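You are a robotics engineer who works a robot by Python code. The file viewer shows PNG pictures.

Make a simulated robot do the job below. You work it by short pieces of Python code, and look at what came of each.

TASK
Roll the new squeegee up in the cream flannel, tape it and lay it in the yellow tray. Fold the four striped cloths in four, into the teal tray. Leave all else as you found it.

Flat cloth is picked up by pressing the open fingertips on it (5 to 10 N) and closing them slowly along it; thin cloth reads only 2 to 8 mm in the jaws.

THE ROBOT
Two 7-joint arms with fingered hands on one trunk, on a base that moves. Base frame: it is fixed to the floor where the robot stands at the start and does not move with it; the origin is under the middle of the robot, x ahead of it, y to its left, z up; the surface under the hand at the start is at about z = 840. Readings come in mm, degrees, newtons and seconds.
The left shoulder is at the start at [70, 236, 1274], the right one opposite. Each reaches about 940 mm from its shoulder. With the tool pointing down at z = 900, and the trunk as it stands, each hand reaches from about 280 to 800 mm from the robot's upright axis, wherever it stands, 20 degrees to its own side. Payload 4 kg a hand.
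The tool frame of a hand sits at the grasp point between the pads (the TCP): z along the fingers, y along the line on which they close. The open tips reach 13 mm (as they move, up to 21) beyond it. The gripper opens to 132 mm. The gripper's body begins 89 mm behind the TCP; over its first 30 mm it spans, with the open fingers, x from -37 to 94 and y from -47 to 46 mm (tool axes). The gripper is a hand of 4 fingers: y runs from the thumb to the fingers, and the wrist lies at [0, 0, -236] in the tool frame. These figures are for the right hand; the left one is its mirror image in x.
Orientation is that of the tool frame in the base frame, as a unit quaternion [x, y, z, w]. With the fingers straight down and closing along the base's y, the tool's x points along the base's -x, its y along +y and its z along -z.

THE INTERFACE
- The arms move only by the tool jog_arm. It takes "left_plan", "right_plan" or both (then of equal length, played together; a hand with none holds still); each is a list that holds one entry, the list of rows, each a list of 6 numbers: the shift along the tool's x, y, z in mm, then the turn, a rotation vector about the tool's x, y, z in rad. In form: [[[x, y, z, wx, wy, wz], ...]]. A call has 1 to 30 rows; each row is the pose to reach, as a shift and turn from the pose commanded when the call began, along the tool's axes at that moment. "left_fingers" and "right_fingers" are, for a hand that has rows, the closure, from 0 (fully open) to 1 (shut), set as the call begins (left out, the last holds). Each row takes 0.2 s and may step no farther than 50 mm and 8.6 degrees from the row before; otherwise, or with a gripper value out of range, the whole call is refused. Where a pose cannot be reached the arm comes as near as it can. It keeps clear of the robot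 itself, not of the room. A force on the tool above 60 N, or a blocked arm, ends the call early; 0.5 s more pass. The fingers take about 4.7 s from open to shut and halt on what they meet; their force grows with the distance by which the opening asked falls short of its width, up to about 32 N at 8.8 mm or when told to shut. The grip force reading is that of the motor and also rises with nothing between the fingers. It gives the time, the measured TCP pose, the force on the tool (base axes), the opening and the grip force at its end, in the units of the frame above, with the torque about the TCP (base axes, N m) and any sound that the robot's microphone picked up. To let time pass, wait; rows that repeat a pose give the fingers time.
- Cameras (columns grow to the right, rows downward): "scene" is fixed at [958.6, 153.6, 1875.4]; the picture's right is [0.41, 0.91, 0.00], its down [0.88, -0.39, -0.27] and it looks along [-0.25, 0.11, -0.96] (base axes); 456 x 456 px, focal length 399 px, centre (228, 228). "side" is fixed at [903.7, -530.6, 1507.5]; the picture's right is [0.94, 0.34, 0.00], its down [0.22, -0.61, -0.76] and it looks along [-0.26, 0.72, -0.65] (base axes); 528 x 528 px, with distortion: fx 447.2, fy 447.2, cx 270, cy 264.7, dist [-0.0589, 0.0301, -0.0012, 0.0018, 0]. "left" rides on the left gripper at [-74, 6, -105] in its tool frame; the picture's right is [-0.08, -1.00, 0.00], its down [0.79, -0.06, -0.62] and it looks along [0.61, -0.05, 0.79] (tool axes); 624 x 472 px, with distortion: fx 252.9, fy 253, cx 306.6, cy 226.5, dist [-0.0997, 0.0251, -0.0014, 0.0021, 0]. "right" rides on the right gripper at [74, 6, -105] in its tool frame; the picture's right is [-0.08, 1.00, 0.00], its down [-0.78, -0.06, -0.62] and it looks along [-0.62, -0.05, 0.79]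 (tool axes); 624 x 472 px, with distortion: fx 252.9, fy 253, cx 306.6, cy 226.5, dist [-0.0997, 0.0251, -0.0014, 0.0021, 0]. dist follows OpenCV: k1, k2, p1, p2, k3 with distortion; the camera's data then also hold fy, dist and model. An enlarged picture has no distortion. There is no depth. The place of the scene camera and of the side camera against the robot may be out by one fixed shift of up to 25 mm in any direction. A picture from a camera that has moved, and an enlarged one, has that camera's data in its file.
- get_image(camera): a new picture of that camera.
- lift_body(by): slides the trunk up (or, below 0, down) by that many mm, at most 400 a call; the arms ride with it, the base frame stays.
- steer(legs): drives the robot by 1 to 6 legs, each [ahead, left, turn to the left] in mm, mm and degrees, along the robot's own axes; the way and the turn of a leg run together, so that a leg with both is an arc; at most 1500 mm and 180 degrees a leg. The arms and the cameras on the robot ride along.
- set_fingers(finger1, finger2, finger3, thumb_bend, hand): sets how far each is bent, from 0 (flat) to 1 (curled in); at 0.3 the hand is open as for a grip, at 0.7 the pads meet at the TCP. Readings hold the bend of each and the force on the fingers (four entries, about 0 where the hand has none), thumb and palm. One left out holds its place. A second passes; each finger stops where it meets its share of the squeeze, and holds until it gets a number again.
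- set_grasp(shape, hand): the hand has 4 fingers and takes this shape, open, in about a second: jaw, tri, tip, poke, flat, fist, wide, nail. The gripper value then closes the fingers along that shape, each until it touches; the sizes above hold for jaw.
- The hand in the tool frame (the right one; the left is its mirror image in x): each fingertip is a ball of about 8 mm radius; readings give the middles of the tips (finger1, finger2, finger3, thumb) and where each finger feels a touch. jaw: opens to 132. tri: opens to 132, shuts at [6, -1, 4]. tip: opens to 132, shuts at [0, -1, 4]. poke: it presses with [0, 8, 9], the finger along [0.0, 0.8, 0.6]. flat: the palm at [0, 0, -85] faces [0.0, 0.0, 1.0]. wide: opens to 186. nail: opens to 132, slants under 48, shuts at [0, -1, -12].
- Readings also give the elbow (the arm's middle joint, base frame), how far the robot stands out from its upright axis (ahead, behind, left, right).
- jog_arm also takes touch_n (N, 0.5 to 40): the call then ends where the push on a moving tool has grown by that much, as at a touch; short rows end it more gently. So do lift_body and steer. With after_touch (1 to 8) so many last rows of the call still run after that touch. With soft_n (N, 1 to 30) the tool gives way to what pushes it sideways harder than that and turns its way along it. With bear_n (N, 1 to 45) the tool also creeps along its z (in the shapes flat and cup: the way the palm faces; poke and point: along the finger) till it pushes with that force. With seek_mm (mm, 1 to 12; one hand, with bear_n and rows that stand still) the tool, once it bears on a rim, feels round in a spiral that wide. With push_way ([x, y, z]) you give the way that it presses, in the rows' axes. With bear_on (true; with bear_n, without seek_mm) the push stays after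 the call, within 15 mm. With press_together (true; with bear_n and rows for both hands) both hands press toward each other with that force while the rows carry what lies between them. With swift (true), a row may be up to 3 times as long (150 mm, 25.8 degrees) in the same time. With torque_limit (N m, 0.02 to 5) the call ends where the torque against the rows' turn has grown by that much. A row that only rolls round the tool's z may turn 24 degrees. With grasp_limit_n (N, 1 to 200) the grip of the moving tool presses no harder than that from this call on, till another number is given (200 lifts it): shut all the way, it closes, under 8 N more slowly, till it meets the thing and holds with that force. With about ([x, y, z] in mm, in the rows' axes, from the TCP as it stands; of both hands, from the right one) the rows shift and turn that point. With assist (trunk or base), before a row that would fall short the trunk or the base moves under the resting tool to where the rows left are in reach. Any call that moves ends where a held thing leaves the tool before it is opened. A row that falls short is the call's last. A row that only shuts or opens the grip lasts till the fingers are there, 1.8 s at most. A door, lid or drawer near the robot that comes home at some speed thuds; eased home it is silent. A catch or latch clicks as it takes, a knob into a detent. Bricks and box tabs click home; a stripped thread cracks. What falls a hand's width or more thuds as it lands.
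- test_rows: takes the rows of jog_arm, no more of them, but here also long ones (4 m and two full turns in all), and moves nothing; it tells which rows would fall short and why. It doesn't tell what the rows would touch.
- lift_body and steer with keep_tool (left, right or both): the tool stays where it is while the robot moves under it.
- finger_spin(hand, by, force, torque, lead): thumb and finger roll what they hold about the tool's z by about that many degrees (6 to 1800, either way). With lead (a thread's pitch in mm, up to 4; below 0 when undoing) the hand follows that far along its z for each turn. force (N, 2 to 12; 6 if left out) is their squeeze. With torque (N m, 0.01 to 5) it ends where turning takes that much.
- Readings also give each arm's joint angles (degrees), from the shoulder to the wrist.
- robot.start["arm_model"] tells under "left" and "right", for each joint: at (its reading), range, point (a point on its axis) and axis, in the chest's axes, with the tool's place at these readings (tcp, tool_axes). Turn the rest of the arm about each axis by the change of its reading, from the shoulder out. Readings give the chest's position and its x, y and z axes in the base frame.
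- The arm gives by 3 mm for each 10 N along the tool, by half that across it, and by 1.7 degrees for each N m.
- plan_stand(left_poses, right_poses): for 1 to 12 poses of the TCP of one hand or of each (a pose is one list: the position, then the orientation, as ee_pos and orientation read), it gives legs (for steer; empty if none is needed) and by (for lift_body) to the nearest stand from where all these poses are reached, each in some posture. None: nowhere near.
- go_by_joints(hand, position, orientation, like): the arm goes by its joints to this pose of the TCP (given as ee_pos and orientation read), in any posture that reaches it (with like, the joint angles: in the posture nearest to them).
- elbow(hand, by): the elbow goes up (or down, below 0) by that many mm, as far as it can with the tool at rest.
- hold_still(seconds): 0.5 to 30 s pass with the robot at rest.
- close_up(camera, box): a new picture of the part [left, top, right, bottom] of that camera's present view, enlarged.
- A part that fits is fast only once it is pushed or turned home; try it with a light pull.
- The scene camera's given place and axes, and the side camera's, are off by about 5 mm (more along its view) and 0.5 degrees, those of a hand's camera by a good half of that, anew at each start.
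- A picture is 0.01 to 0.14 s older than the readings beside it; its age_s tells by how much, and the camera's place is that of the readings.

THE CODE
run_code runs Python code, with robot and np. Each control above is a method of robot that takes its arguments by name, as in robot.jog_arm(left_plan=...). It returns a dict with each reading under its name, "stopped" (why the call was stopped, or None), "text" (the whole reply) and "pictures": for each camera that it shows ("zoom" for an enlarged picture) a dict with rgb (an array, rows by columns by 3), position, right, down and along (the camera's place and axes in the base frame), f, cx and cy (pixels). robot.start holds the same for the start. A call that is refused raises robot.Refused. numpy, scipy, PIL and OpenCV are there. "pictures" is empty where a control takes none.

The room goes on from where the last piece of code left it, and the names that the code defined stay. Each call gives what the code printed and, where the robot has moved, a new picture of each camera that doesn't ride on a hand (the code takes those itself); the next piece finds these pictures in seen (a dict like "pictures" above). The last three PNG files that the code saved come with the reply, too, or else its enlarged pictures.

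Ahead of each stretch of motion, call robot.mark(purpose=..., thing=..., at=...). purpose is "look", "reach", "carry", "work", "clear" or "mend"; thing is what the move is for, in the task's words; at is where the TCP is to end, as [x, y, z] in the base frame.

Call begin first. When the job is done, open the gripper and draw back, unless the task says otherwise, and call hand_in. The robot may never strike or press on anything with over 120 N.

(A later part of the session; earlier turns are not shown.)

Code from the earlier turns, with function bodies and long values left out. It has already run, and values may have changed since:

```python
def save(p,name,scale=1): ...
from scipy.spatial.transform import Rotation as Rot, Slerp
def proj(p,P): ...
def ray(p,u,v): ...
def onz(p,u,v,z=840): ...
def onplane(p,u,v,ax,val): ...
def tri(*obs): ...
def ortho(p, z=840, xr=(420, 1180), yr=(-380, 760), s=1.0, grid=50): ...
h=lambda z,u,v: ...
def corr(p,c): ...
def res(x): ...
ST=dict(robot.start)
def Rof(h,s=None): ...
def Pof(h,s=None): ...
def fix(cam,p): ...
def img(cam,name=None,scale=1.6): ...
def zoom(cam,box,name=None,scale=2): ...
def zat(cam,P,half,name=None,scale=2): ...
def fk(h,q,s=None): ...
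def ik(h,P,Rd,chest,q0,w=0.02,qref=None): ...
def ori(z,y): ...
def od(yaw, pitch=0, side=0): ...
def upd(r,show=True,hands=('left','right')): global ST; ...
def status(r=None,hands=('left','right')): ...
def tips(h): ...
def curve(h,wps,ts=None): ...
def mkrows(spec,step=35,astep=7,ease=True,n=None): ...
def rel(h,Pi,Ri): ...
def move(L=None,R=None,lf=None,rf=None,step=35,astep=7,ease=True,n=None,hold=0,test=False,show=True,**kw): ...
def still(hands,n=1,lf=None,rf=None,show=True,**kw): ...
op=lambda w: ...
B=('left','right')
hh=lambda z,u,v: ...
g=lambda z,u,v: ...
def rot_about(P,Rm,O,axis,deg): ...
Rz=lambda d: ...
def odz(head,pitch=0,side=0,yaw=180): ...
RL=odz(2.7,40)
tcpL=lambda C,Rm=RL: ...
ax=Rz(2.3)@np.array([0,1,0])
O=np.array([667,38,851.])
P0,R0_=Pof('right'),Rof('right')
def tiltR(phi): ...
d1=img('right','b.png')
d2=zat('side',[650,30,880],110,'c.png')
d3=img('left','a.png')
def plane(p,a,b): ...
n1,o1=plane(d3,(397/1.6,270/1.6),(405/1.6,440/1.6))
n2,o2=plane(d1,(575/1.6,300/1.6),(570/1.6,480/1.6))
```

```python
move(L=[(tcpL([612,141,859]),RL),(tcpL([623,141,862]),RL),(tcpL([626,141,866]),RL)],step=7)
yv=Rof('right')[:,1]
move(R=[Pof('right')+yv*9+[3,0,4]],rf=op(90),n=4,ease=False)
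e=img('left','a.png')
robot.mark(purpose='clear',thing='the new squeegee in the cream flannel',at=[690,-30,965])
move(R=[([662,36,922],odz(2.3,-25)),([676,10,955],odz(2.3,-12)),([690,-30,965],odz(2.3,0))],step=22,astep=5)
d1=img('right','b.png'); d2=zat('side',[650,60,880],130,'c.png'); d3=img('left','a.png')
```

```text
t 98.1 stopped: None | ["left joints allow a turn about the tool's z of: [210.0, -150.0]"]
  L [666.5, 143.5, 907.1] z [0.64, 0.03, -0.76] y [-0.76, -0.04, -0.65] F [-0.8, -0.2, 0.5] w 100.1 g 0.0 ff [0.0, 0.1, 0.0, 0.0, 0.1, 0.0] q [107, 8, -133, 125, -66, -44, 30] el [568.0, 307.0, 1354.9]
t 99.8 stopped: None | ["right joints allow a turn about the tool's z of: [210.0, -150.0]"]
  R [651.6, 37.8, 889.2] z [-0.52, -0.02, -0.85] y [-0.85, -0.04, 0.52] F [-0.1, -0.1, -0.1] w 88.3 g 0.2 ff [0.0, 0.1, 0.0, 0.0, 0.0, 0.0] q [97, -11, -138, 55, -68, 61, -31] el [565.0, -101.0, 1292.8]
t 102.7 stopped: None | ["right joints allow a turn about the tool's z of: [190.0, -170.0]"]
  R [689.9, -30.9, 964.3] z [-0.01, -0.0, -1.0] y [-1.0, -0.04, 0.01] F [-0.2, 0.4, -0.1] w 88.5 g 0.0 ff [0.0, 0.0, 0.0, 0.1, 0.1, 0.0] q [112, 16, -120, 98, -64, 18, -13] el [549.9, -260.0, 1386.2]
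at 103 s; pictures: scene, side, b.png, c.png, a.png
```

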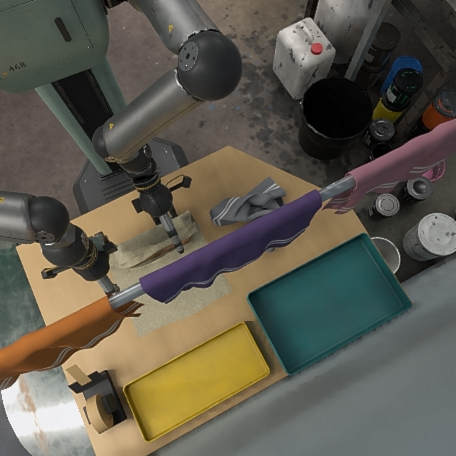

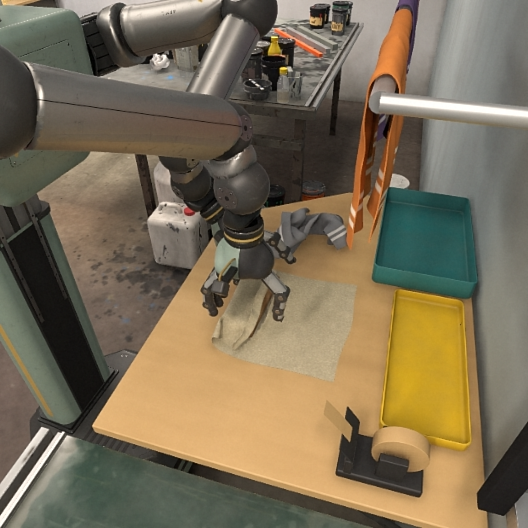

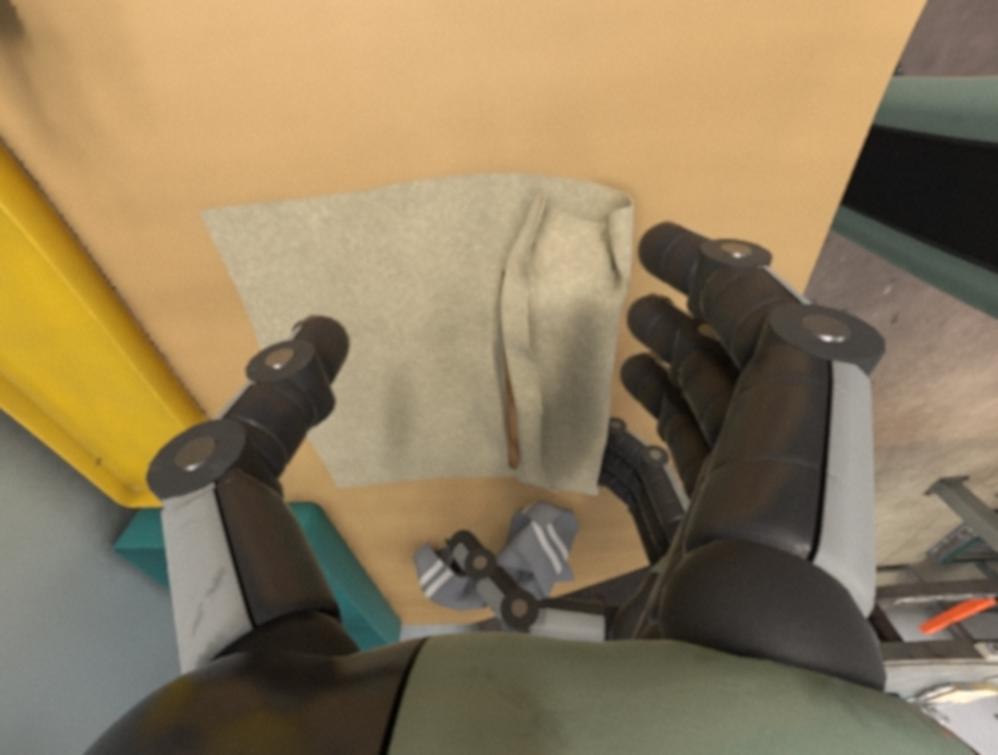

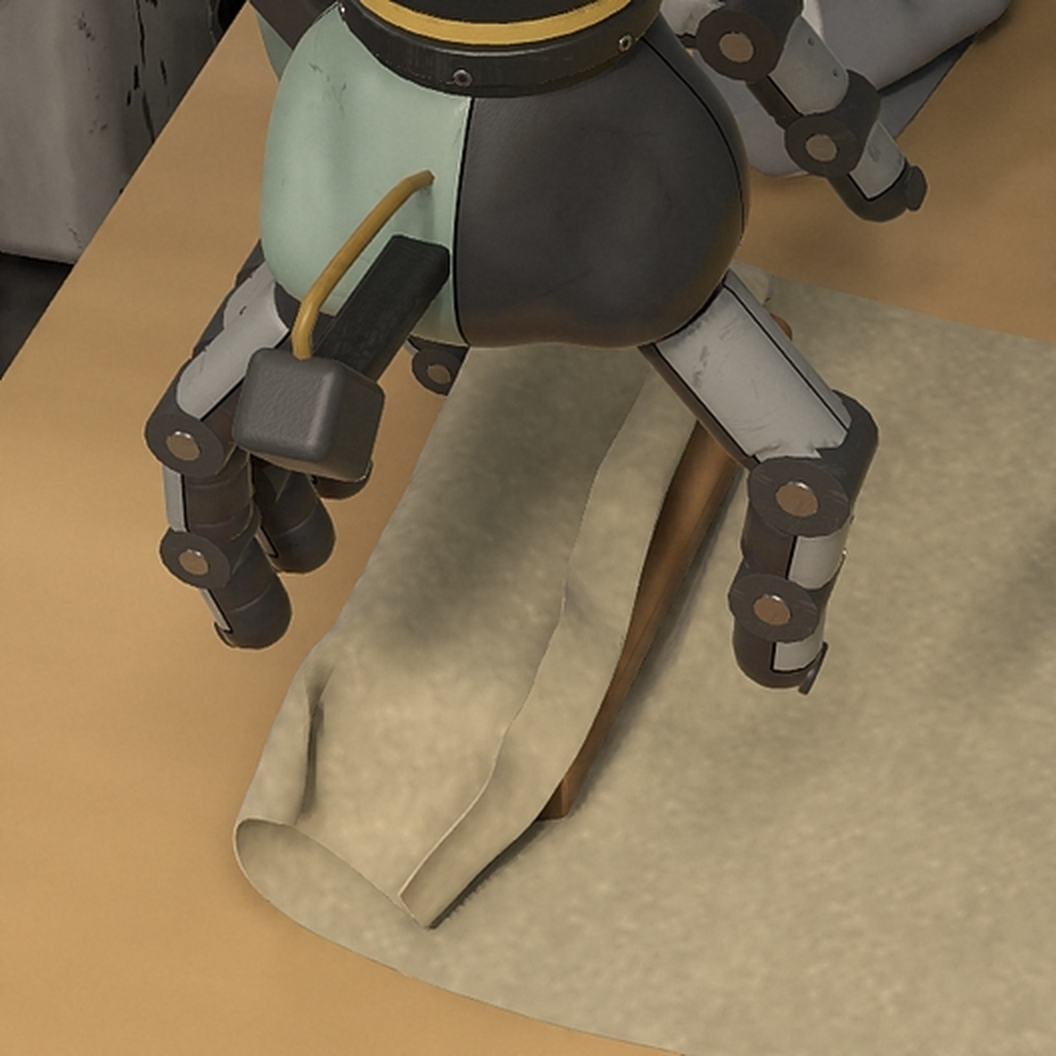

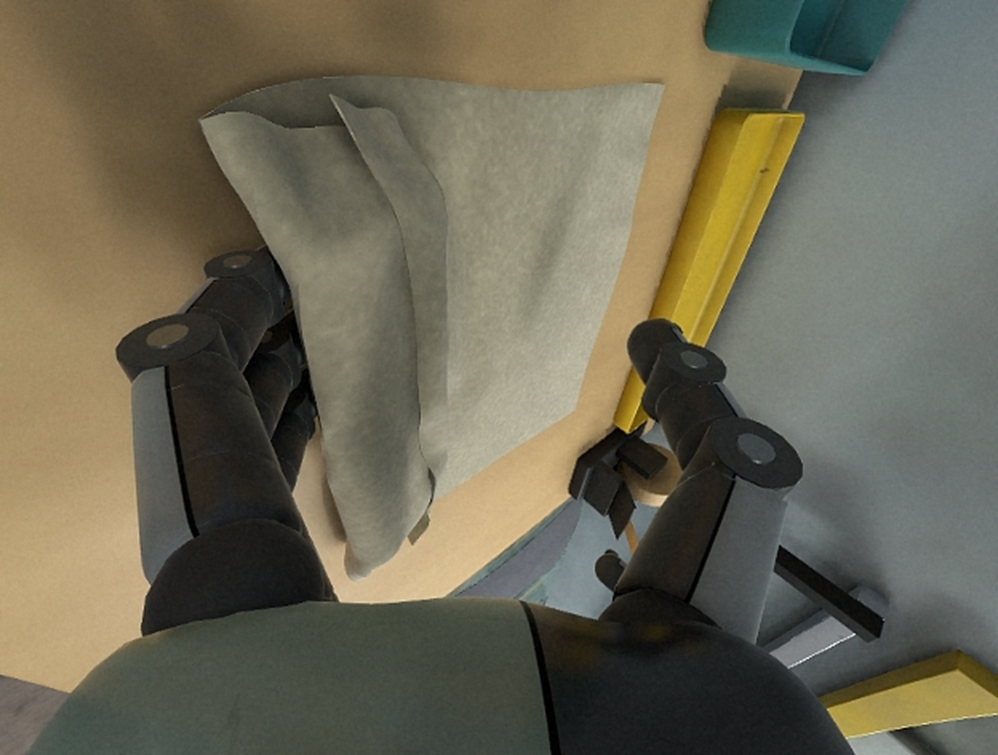

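```python
robot.mark(purpose='work',thing='the new squeegee in the cream flannel',at=[738,145,939])
move(L=[(tcpL([631,141,873]),RL),(tcpL([641,141.5,883.5]),RL),(tcpL([654,142,892]),RL)],step=7)
d1=img('right','b.png'); d2=zat('side',[670,40,880],130,'c.png'); d3=img('left','a.png')
```

```text
t 104.4 stopped: None | ["left joints allow a turn about the tool's z of: [200.0, -160.0]"]
  L [695.4, 143.9, 932.7] z [0.64, 0.03, -0.77] y [-0.77, -0.03, -0.64] F [-1.0, 0.1, 0.3] w 100.3 g 0.1 ff [0.0, 0.0, 0.0, 0.1, 0.1, 0.1] q [108, 14, -128, 123, -65, -40, 20] el [561.0, 343.9, 1363.1]
at 105 s; pictures: scene, side, b.png, c.png, a.png
```

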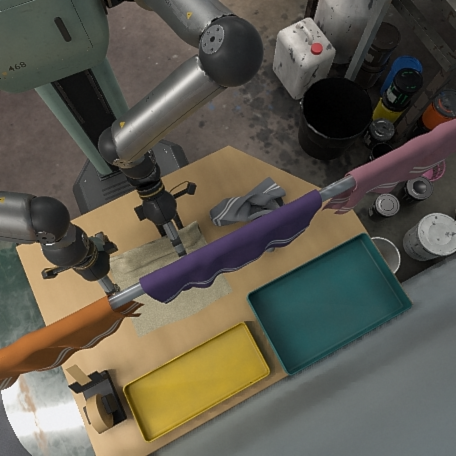

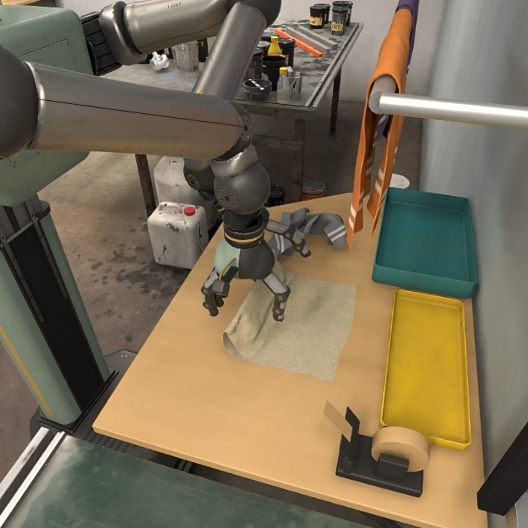

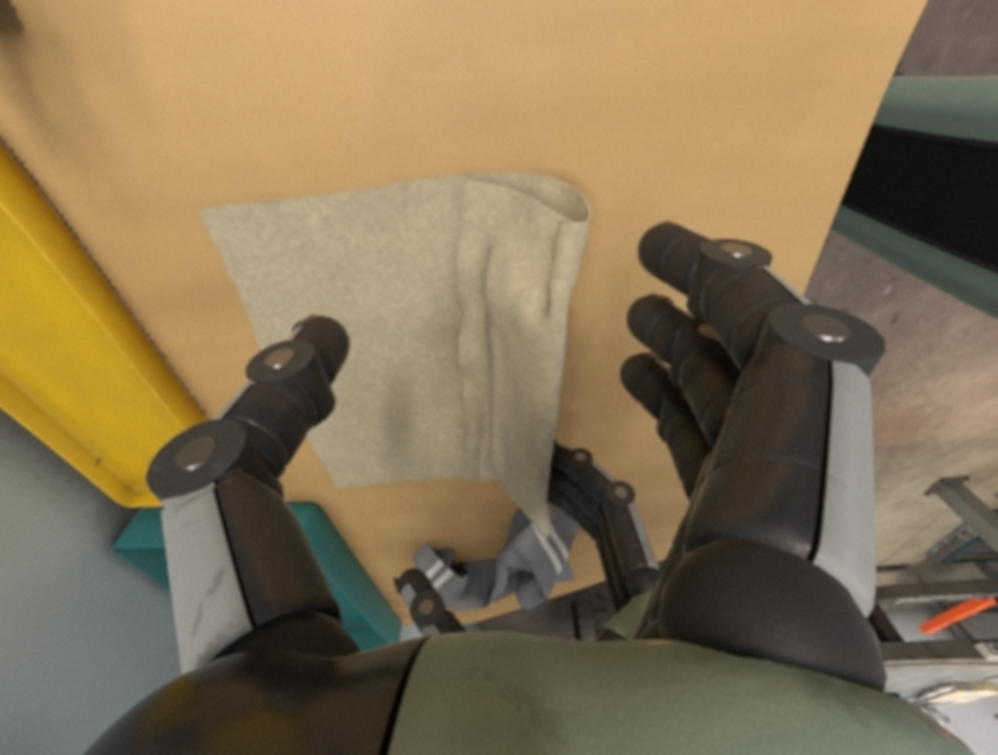

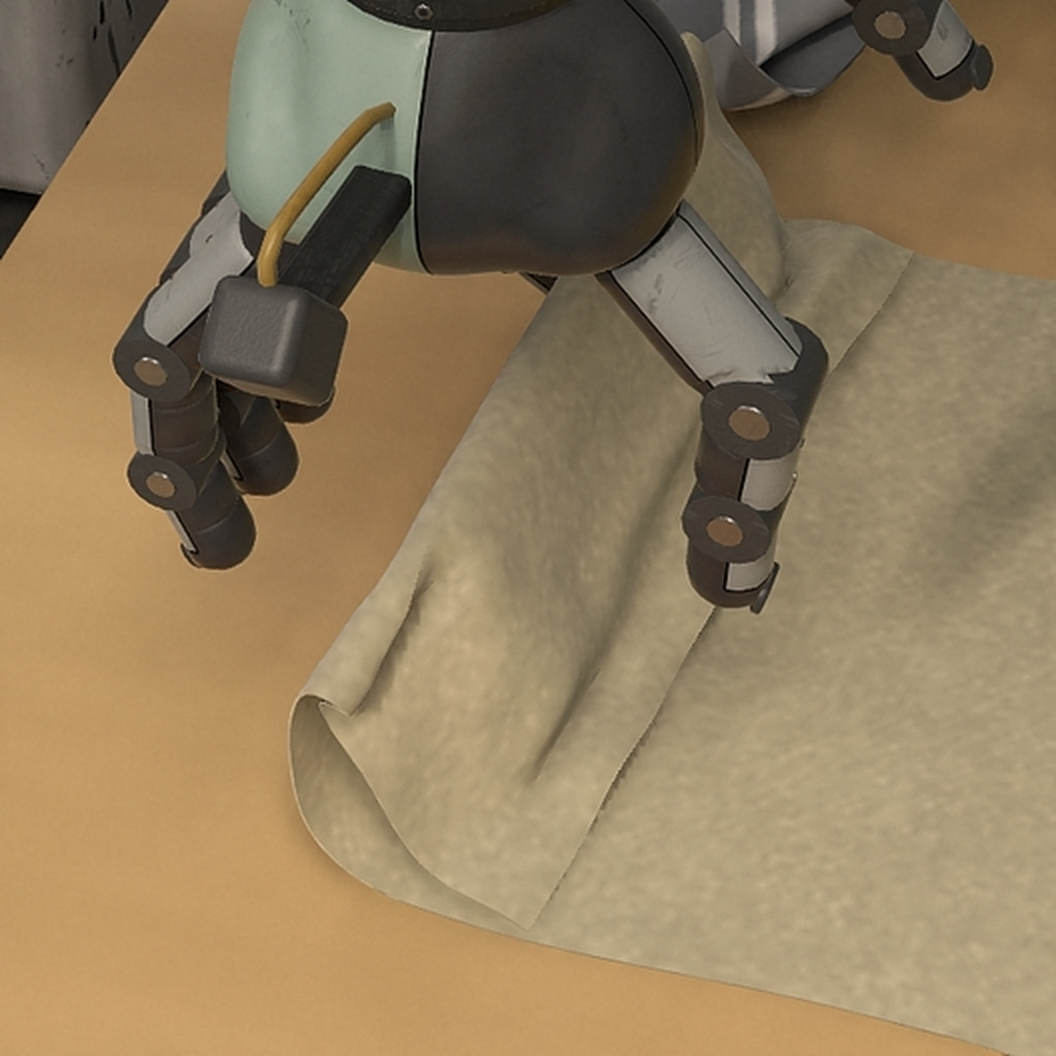

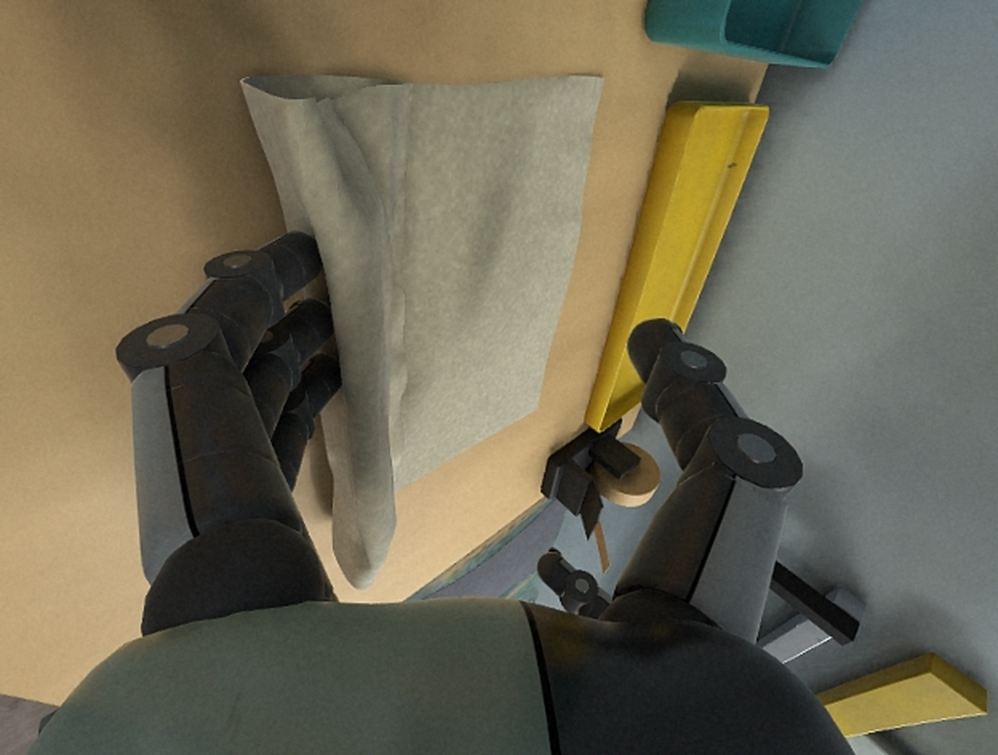

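```python
move(L=[(tcpL([668,142.5,897]),RL),(tcpL([684,143,899]),RL),(tcpL([702,144,898]),RL)],step=8)
d1=img('right','b.png'); d2=zat('side',[720,40,860],150,'c.png'); d3=img('left','a.png')
```

```text
t 106.4 stopped: None | ["left joints allow a turn about the tool's z of: [190.0, -170.0]"]
  L [742.1, 145.9, 939.9] z [0.64, 0.03, -0.77] y [-0.77, -0.03, -0.64] F [-0.9, -0.1, 0.4] w 100.3 g 0.0 ff [0.0, 0.0, 0.0, 0.2, 0.1, 0.0] q [108, 17, -127, 116, -60, -37, 8] el [558.0, 362.0, 1362.9]
at 106 s; pictures: scene, side, b.png, c.png, a.png
```

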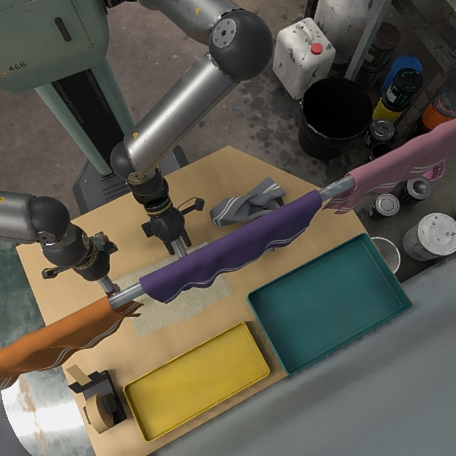

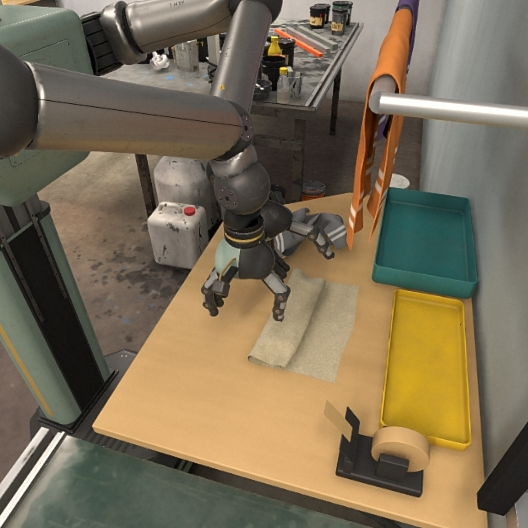

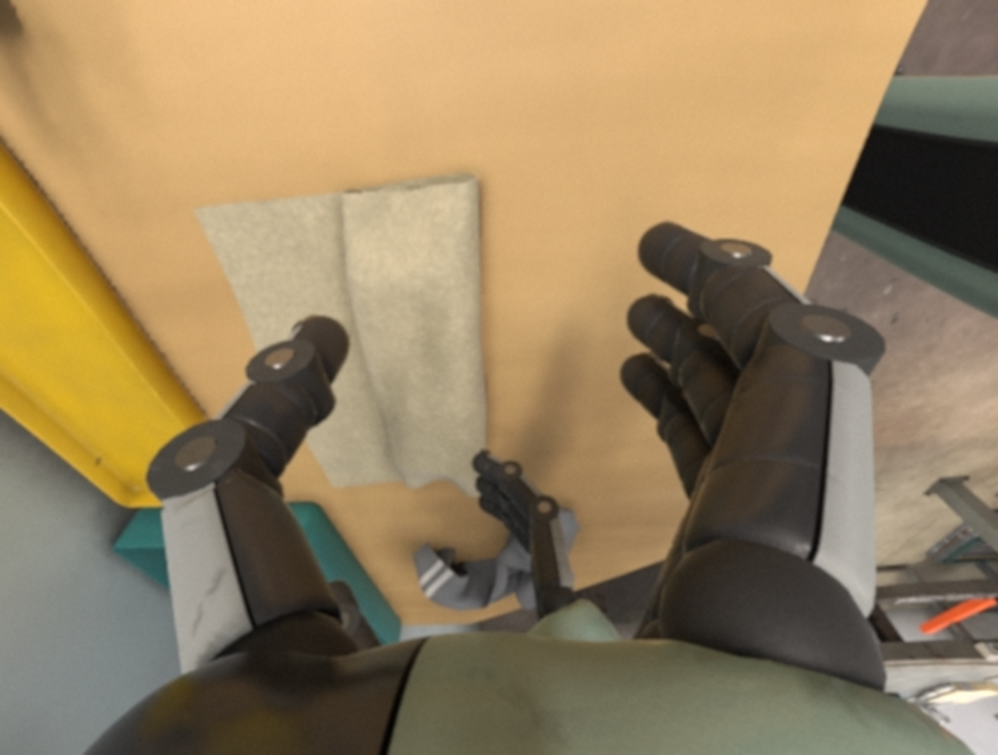

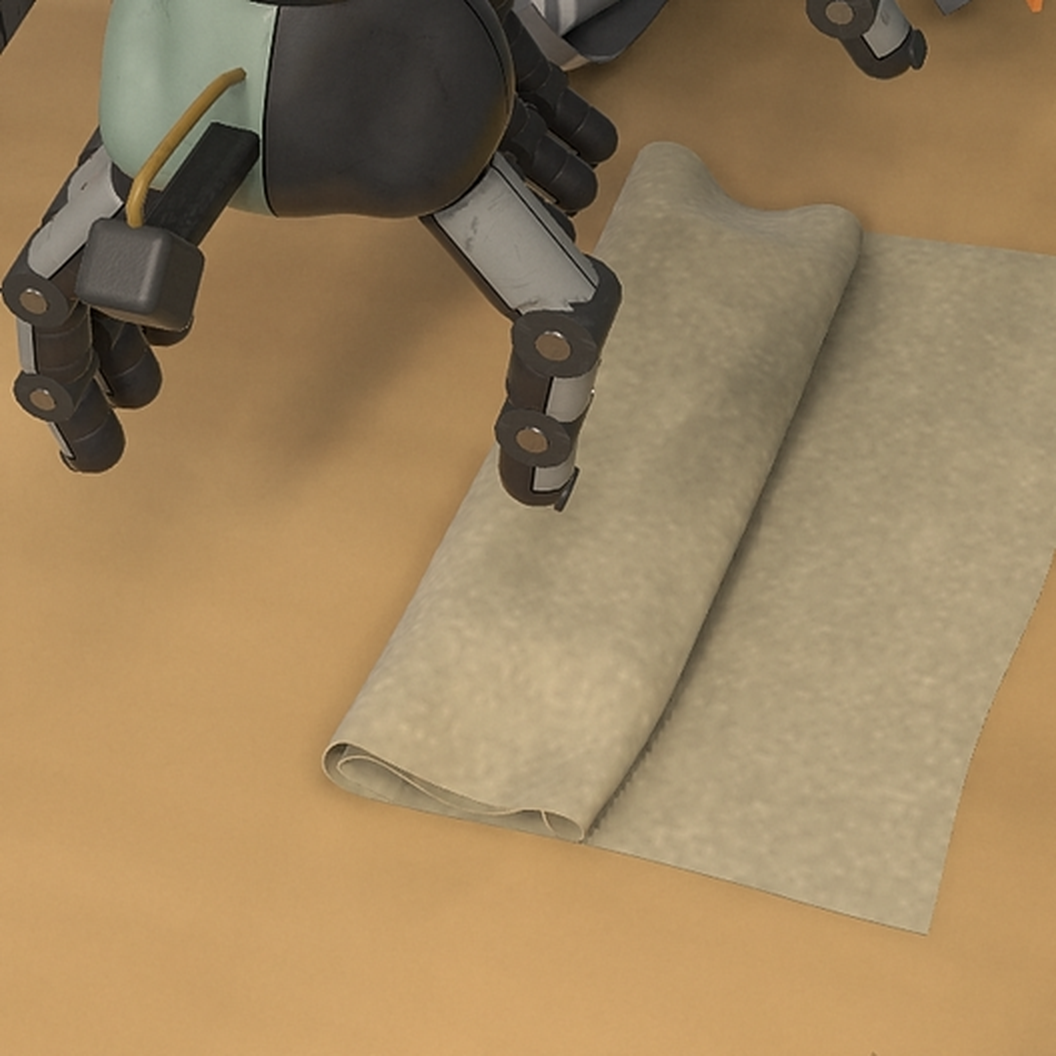

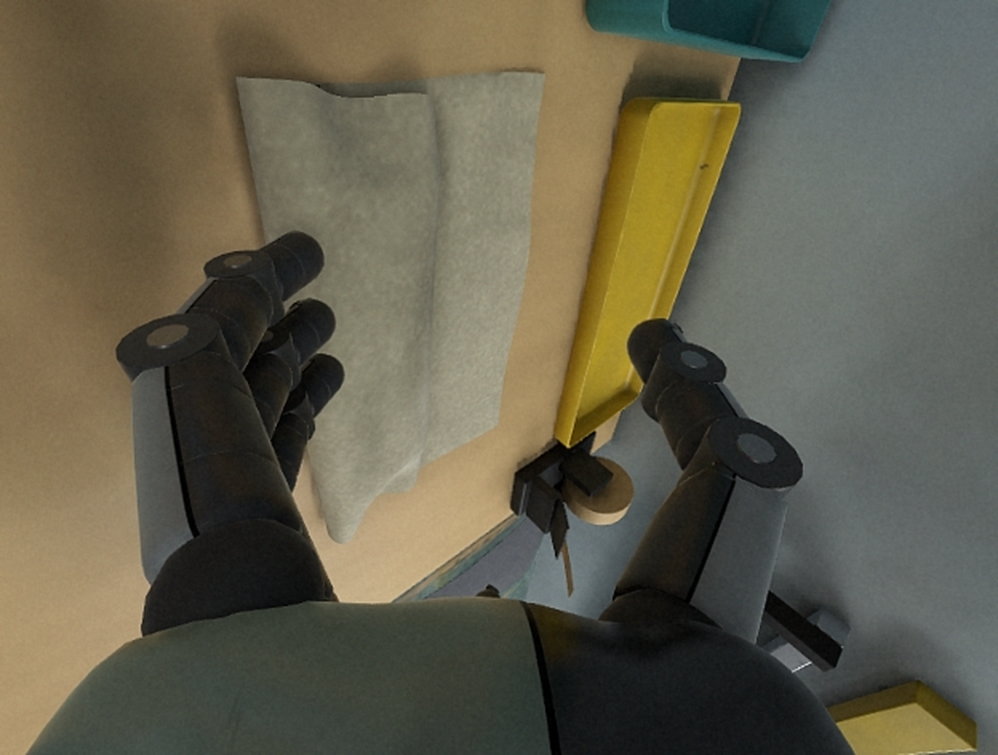

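```python
print('near R',tri(hh(d2,323,760),g(d1,478,178)),'far R',tri(hh(d2,586,835),g(d1,343,193)))
print('corner R',tri(hh(d2,928,935),g(d1,195,209)))
print('near L',tri(hh(d2,645,145),g(d3,237,77)),'far L',tri(hh(d2,855,215),g(d3,430,94)))
print('corner L',onz(*g(d3,544,73),841), onz(*g(d1,333,486),841))
sc=zat('scene',[770,90,850],170)
ortho(sc,z=842,xr=(650,950),yr=(-80,260),s=3,grid=20).save('a.png')
ortho(d2,z=842,xr=(650,950),yr=(-80,260),s=3,grid=20).save('b.png')
zat('side',[720,-45,850],60,'c.png')
```

```text
near R (array([692.8, -53.7, 856.1]), [0.9, 0.9]) far R (array([764.9, -48.6, 849. ]), [1.0, 1.0])
corner R (array([856.1, -44.8, 842.7]), [1.5, 1.5])
near L (array([699.8, 209.9, 859.7]), [0.8, 0.8]) far L (array([772.5, 206.7, 854.1]), [0.3, 0.3])
corner L [852.00401674 220.20034507 841.        ] [848.24907058 217.17499021 841.        ]
at 106 s; pictures: a.png, b.png, c.png
```

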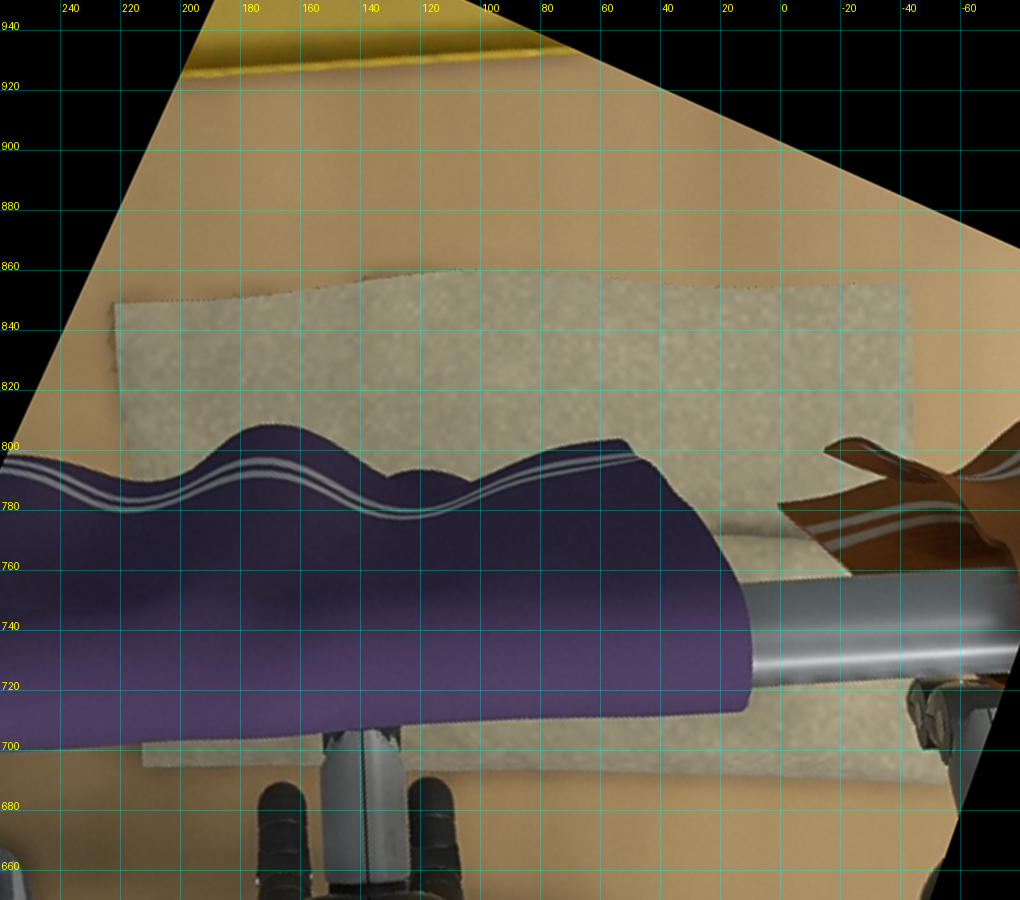

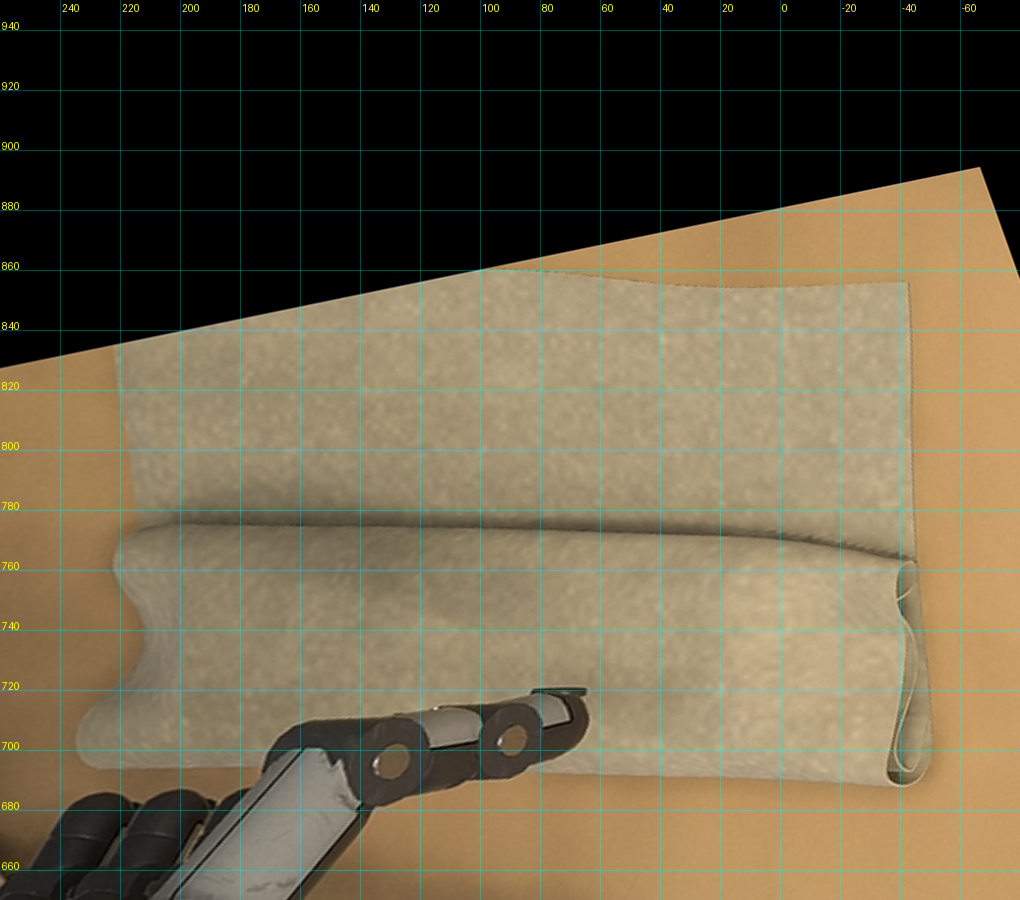

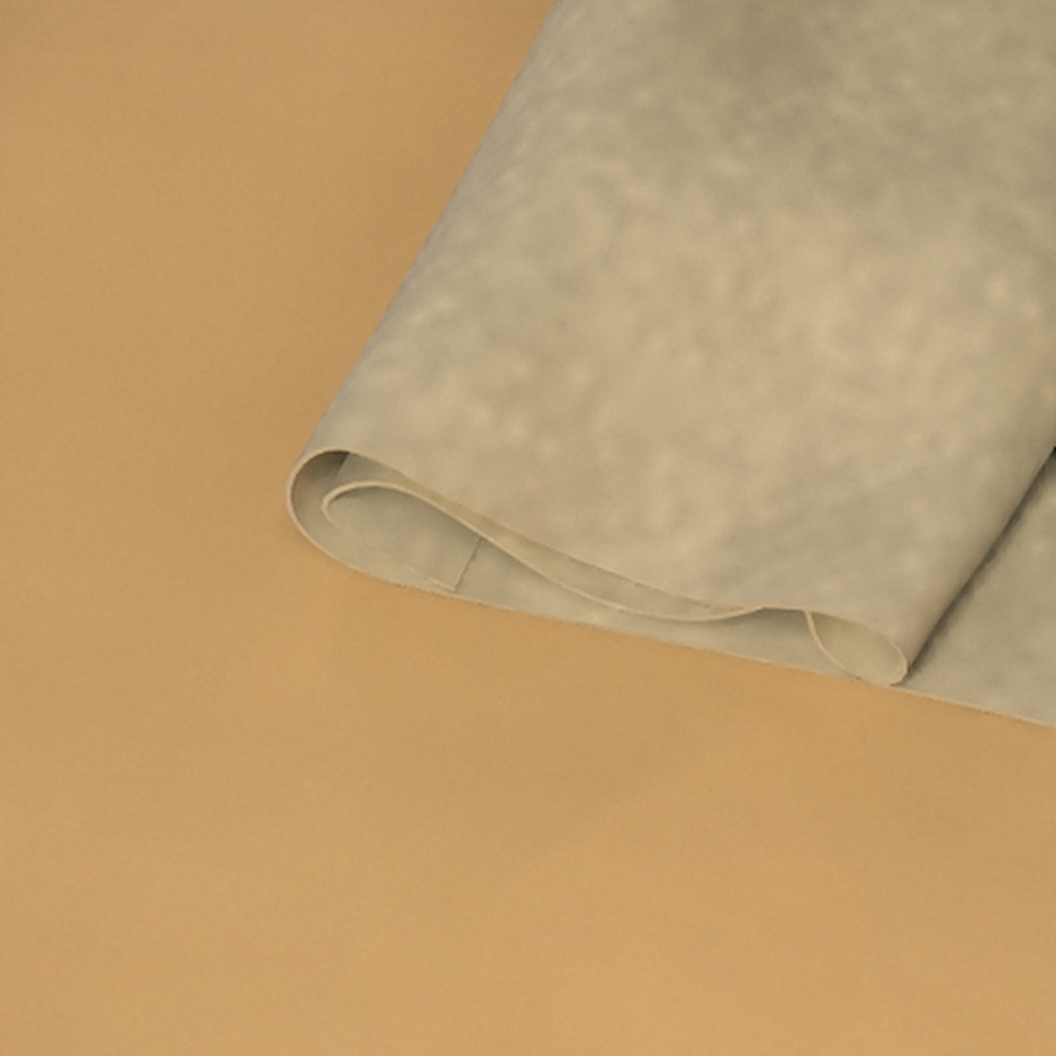

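```python
robot.mark(purpose='reach',thing='the cream flannel',at=[843,-8,857])
t_=ST['time']; upd(robot.steer(legs=[[65,0,0]])); print(ST['robot x, y, heading'],ST['time']-t_)
RLc=od(112,0,0); RRc=od(262,0,0)
# thumb (inner) a little lower than the finger
RLc=RLc@Rot.from_rotvec([np.radians(2),0,0]).as_matrix(); RRc=RRc@Rot.from_rotvec([np.radians(2),0,0]).as_matrix()
print(RLc[:,1],RRc[:,1])
move(L=[([822,170,945],od(140,15)),([830,186,915],RLc)],R=[([805,-20,945],od(225,0)),([838,-9,915],RRc)],test=True)
```

```text
t 108.1 stopped: None | []
  L [806.9, 146.7, 939.1] z [0.64, 0.03, -0.77] y [-0.77, -0.03, -0.64] F [-0.6, 0.3, 0.5] w 100.3 g 0.0 ff [0.0, 0.0, 0.0, 0.1, 0.0, 0.1] q [108, 17, -127, 116, -60, -37, 8] el [622.0, 363.0, 1361.9]
  R [755.3, -29.4, 964.5] z [-0.0, -0.0, -1.0] y [-1.0, -0.04, 0.0] F [-0.1, 0.0, -0.1] w 88.5 g 0.0 ff [0.0, 0.1, 0.0, 0.0, 0.1, 0.1] q [112, 16, -120, 98, -64, 18, -13] el [615.0, -258.9, 1387.0]
[223.3, 45.7, -0.2] 1.6999999999999886
[-0.37437839  0.92661904 -0.0348995 ] [-0.13908832 -0.98966482 -0.0348995 ]
rows 14 every row is in reach
left fingertips at the last pose, as now bent (base frame): [[829.0, 248.0, 907.0], [808.0, 240.0, 907.0], [786.0, 231.0, 907.0], [851.0, 131.0, 914.0]]
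right fingertips at the last pose, as now bent (base frame): [[854.0, -64.0, 908.0], [831.0, -60.0, 908.0], [808.0, -58.0, 909.0], [846.0, 46.0, 914.0]]
at 108 s; pictures: scene, side
```

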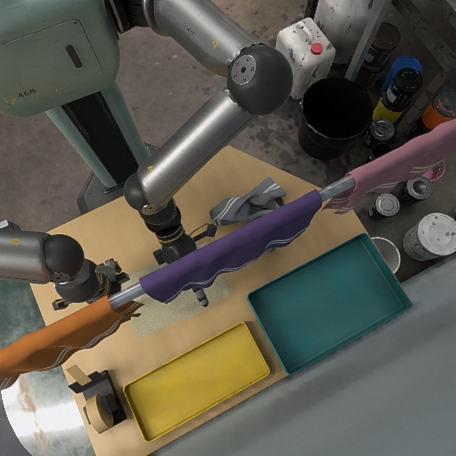

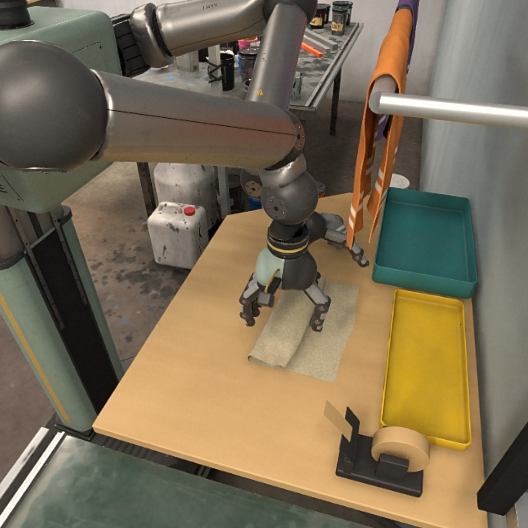

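```python
def thumbdown(Rm,d=2): return Rm@Rot.from_rotvec([-np.radians(d),0,0]).as_matrix()
RLc=thumbdown(od(104)); RRc=thumbdown(od(262))
upd(robot.set_grasp(shape='tip',hand='left'),show=False); upd(robot.set_grasp(shape='tip',hand='right'),show=False)
move(L=[([822,172,925],od(138,14)),([834,187,885],RLc)],R=[([805,-20,930],od(228,0)),([840,-9,885],RRc)],lf=op(35),rf=op(35),astep=5,step=12,hold=1)
move(L=[([835.5,188,858],RLc)],R=[([841,-9.5,858],RRc)],step=10,show=False)
still(B,n=4,bear_n=6)
for h_ in B: print(tips(h_).round(1))
img('left','a.png'); img('right','b.png'); zat('side',[820,60,860],150,'c.png')
```

```text
t 114.4 stopped: None | ["left joints allow a turn about the tool's z of: [80.0, -290.0]", "right joints allow a turn about the tool's z of: [290.0, -80.0]"]
  L [833.8, 186.6, 885.1] z [-0.01, 0.04, -1.0] y [-0.24, 0.97, 0.04] F [0.0, -0.1, 0.4] w 35.3 g 0.1 ff [0.1, 0.0, 0.1, 0.0, 0.0, 0.0] q [102, 14, -128, 76, -61, 19, -103] el [633.0, 342.9, 1326.0]
  R [840.4, -8.4, 885.4] z [-0.01, -0.03, -1.0] y [-0.14, -0.99, 0.03] F [-0.4, 0.2, 0.2] w 35.7 g 0.1 ff [0.1, 0.1, 0.0, 0.0, 0.0, 0.1] q [100, 2, -128, 67, -60, 23, -105] el [639.1, -176.8, 1317.9]
t 117.1 stopped: None | ["left joints allow a turn about the tool's z of: [80.0, -290.0]", "right joints allow a turn about the tool's z of: [290.0, -80.0]"]
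  L [835.5, 188.2, 857.3] z [-0.01, 0.02, -1.0] y [-0.24, 0.97, 0.02] F [-1.4, -0.6, 6.3] w 35.9 g 0.1 ff [0.0, 0.1, 0.0, 0.1, 0.0, 0.0] q [97, 14, -125, 73, -61, 16, -106] el [636.0, 345.9, 1299.0]
  R [841.1, -9.5, 858.0] z [-0.0, -0.03, -1.0] y [-0.14, -0.99, 0.03] F [0.0, 0.2, 5.6] w 35.0 g 0.0 ff [0.0, 0.1, 0.0, 0.0, 0.0, 0.1] q [98, 1, -129, 65, -59, 22, -105] el [640.0, -171.0, 1298.0]
[[833.8 291.9 871.8]
 [830.  212.8 852.9]
 [789.1 280.3 872.2]
 [841.9 162.3 853.4]]
[[ 850.6 -111.3  872.6]
 [ 836.8  -35.6  853.6]
 [ 804.1 -106.4  872.1]
 [ 844.9   17.   853.9]]
at 117 s; pictures: scene, side, a.png, b.png, c.png
```

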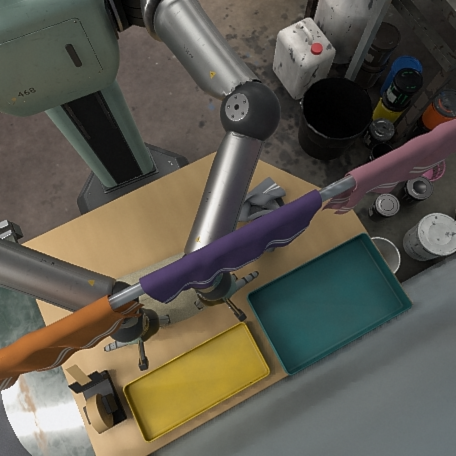

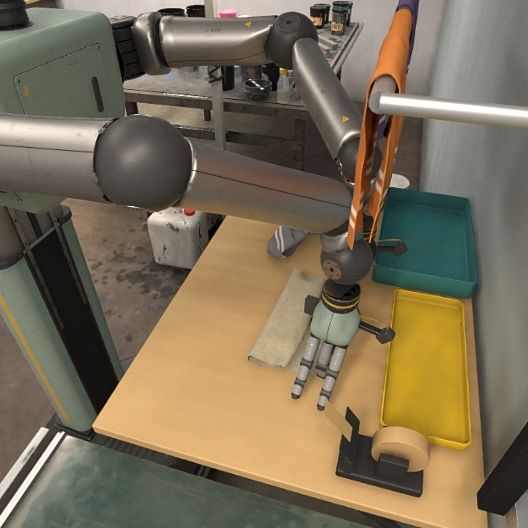

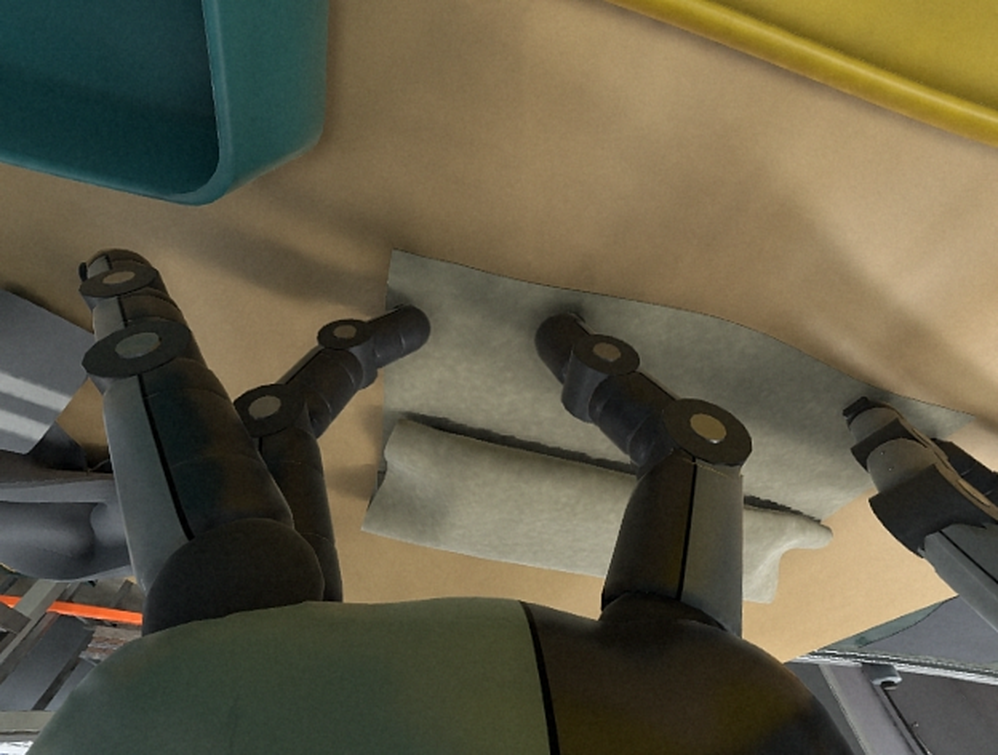

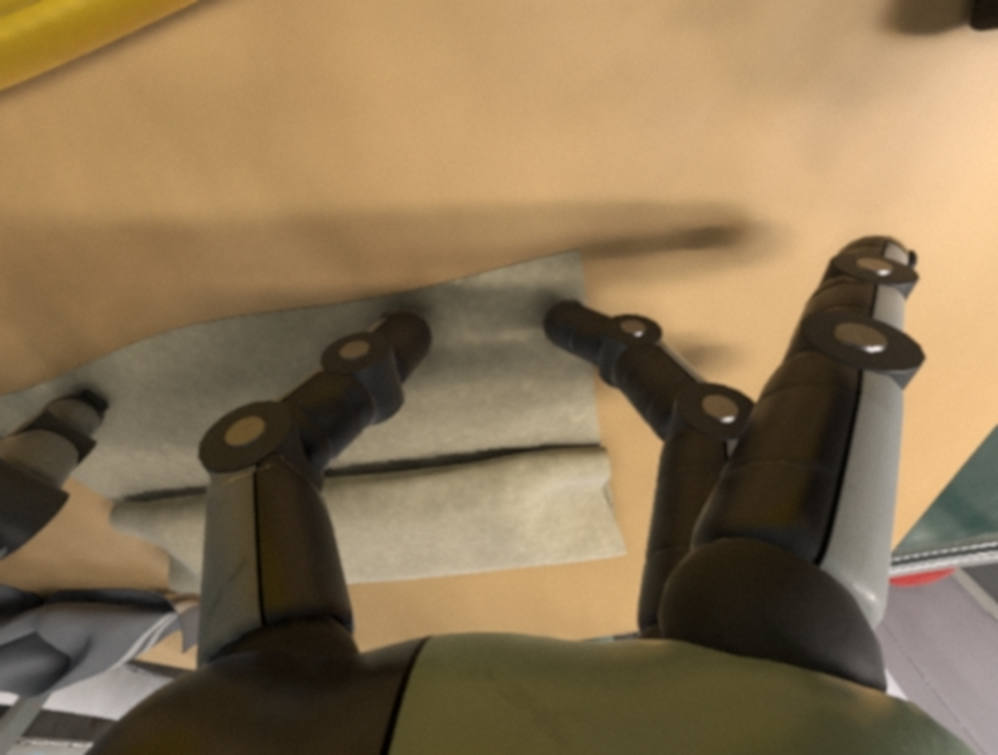

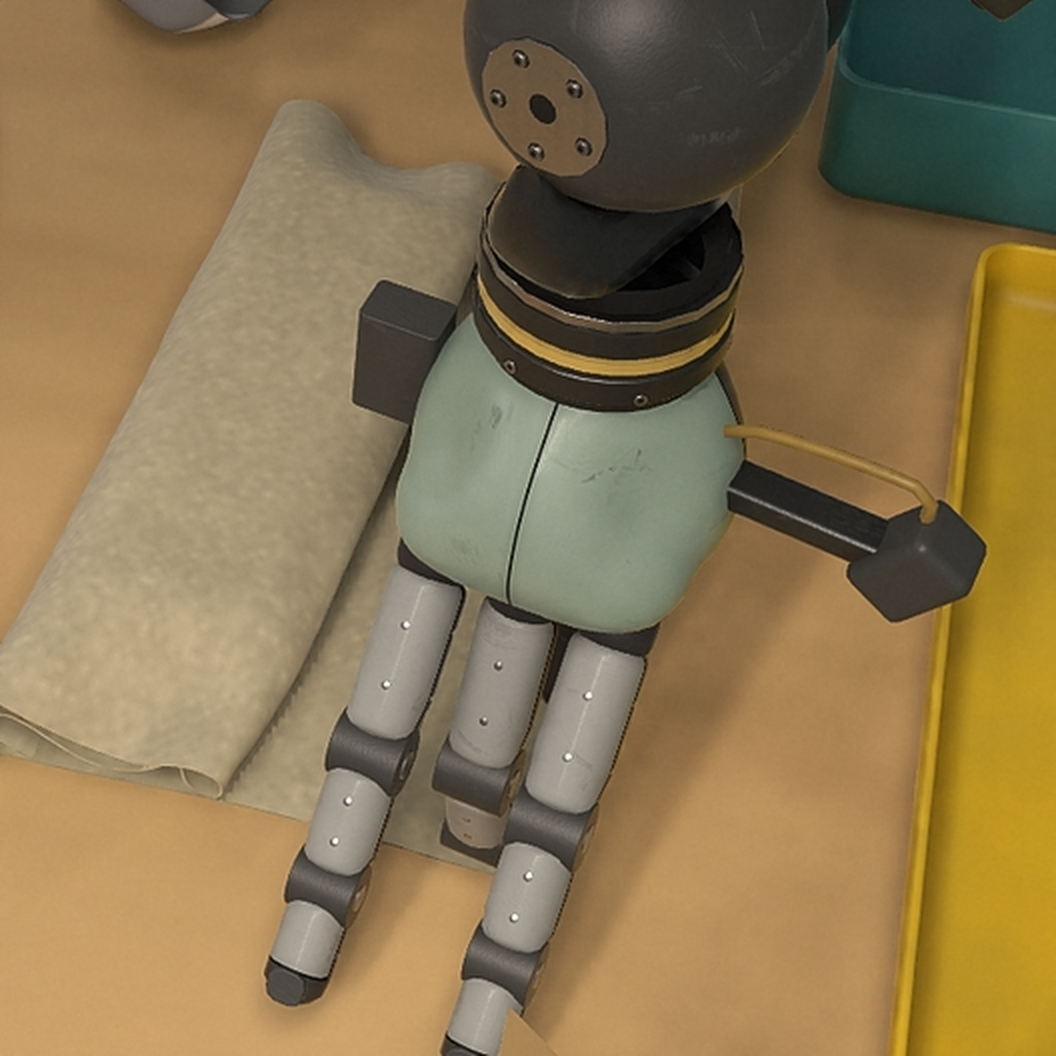

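```python
def pinch(hands,shift=0,n=7,lim=15,bear=6,hold=2,show=True):
    sp={}
    for h_ in hands:
        y=Rof(h_)[:,1].copy(); y[2]=0; y/=np.linalg.norm(y)
        sp[h_]=[Pof(h_)-y*(shift[h_] if isinstance(shift,dict) else shift)]
    r=move(L=sp.get('left'),R=sp.get('right'),n=n,ease=False,hold=hold,lf=1 if 'left' in hands else None,rf=1 if 'right' in hands else None,bear_n=bear,grasp_limit_n=lim,show=show)
    gap(hands); return r
def gap(hands=B):
    for h_ in hands:
        t=np.array(ST[h_+'_fingertips']); print(h_,'gap',np.linalg.norm(t[1]-t[3]).round(1),t[[1,3]].tolist(),'g',ST[h_+'_finger_force'])
pinch(B,shift=13)
zoom('left',[190,100,430,320],'a.png'); zoom('right',[180,100,420,320],'b.png')
```

```text
t 119.4 stopped: None | ["left joints allow a turn about the tool's z of: [80.0, -290.0]", "right joints allow a turn about the tool's z of: [290.0, -80.0]"]
  L [839.1, 174.5, 857.0] z [-0.01, 0.02, -1.0] y [-0.24, 0.97, 0.02] F [0.0, -2.3, 5.2] w 0.8 g 14.9 ff [0.1, 0.0, 0.0, 0.0, 0.0, 0.1] q [97, 12, -125, 71, -61, 17, -106] el [638.1, 333.0, 1295.9]
  R [842.5, 4.0, 857.8] z [-0.0, -0.03, -1.0] y [-0.14, -0.99, 0.03] F [0.3, 1.6, 4.8] w 0.0 g 15.6 ff [0.0, 0.0, 0.0, 0.1, 0.0, 0.1] q [97, -1, -129, 62, -59, 23, -105] el [638.9, -156.9, 1295.1]
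left gap 14.9 [[-0.2, 1.9, 3.8], [0.1, -13.0, 3.2]] g 14.9
right gap 9.8 [[0.0, -0.2, 5.6], [-0.2, -9.5, 2.6]] g 15.6
at 120 s; pictures: scene, side, a.png, b.png
```

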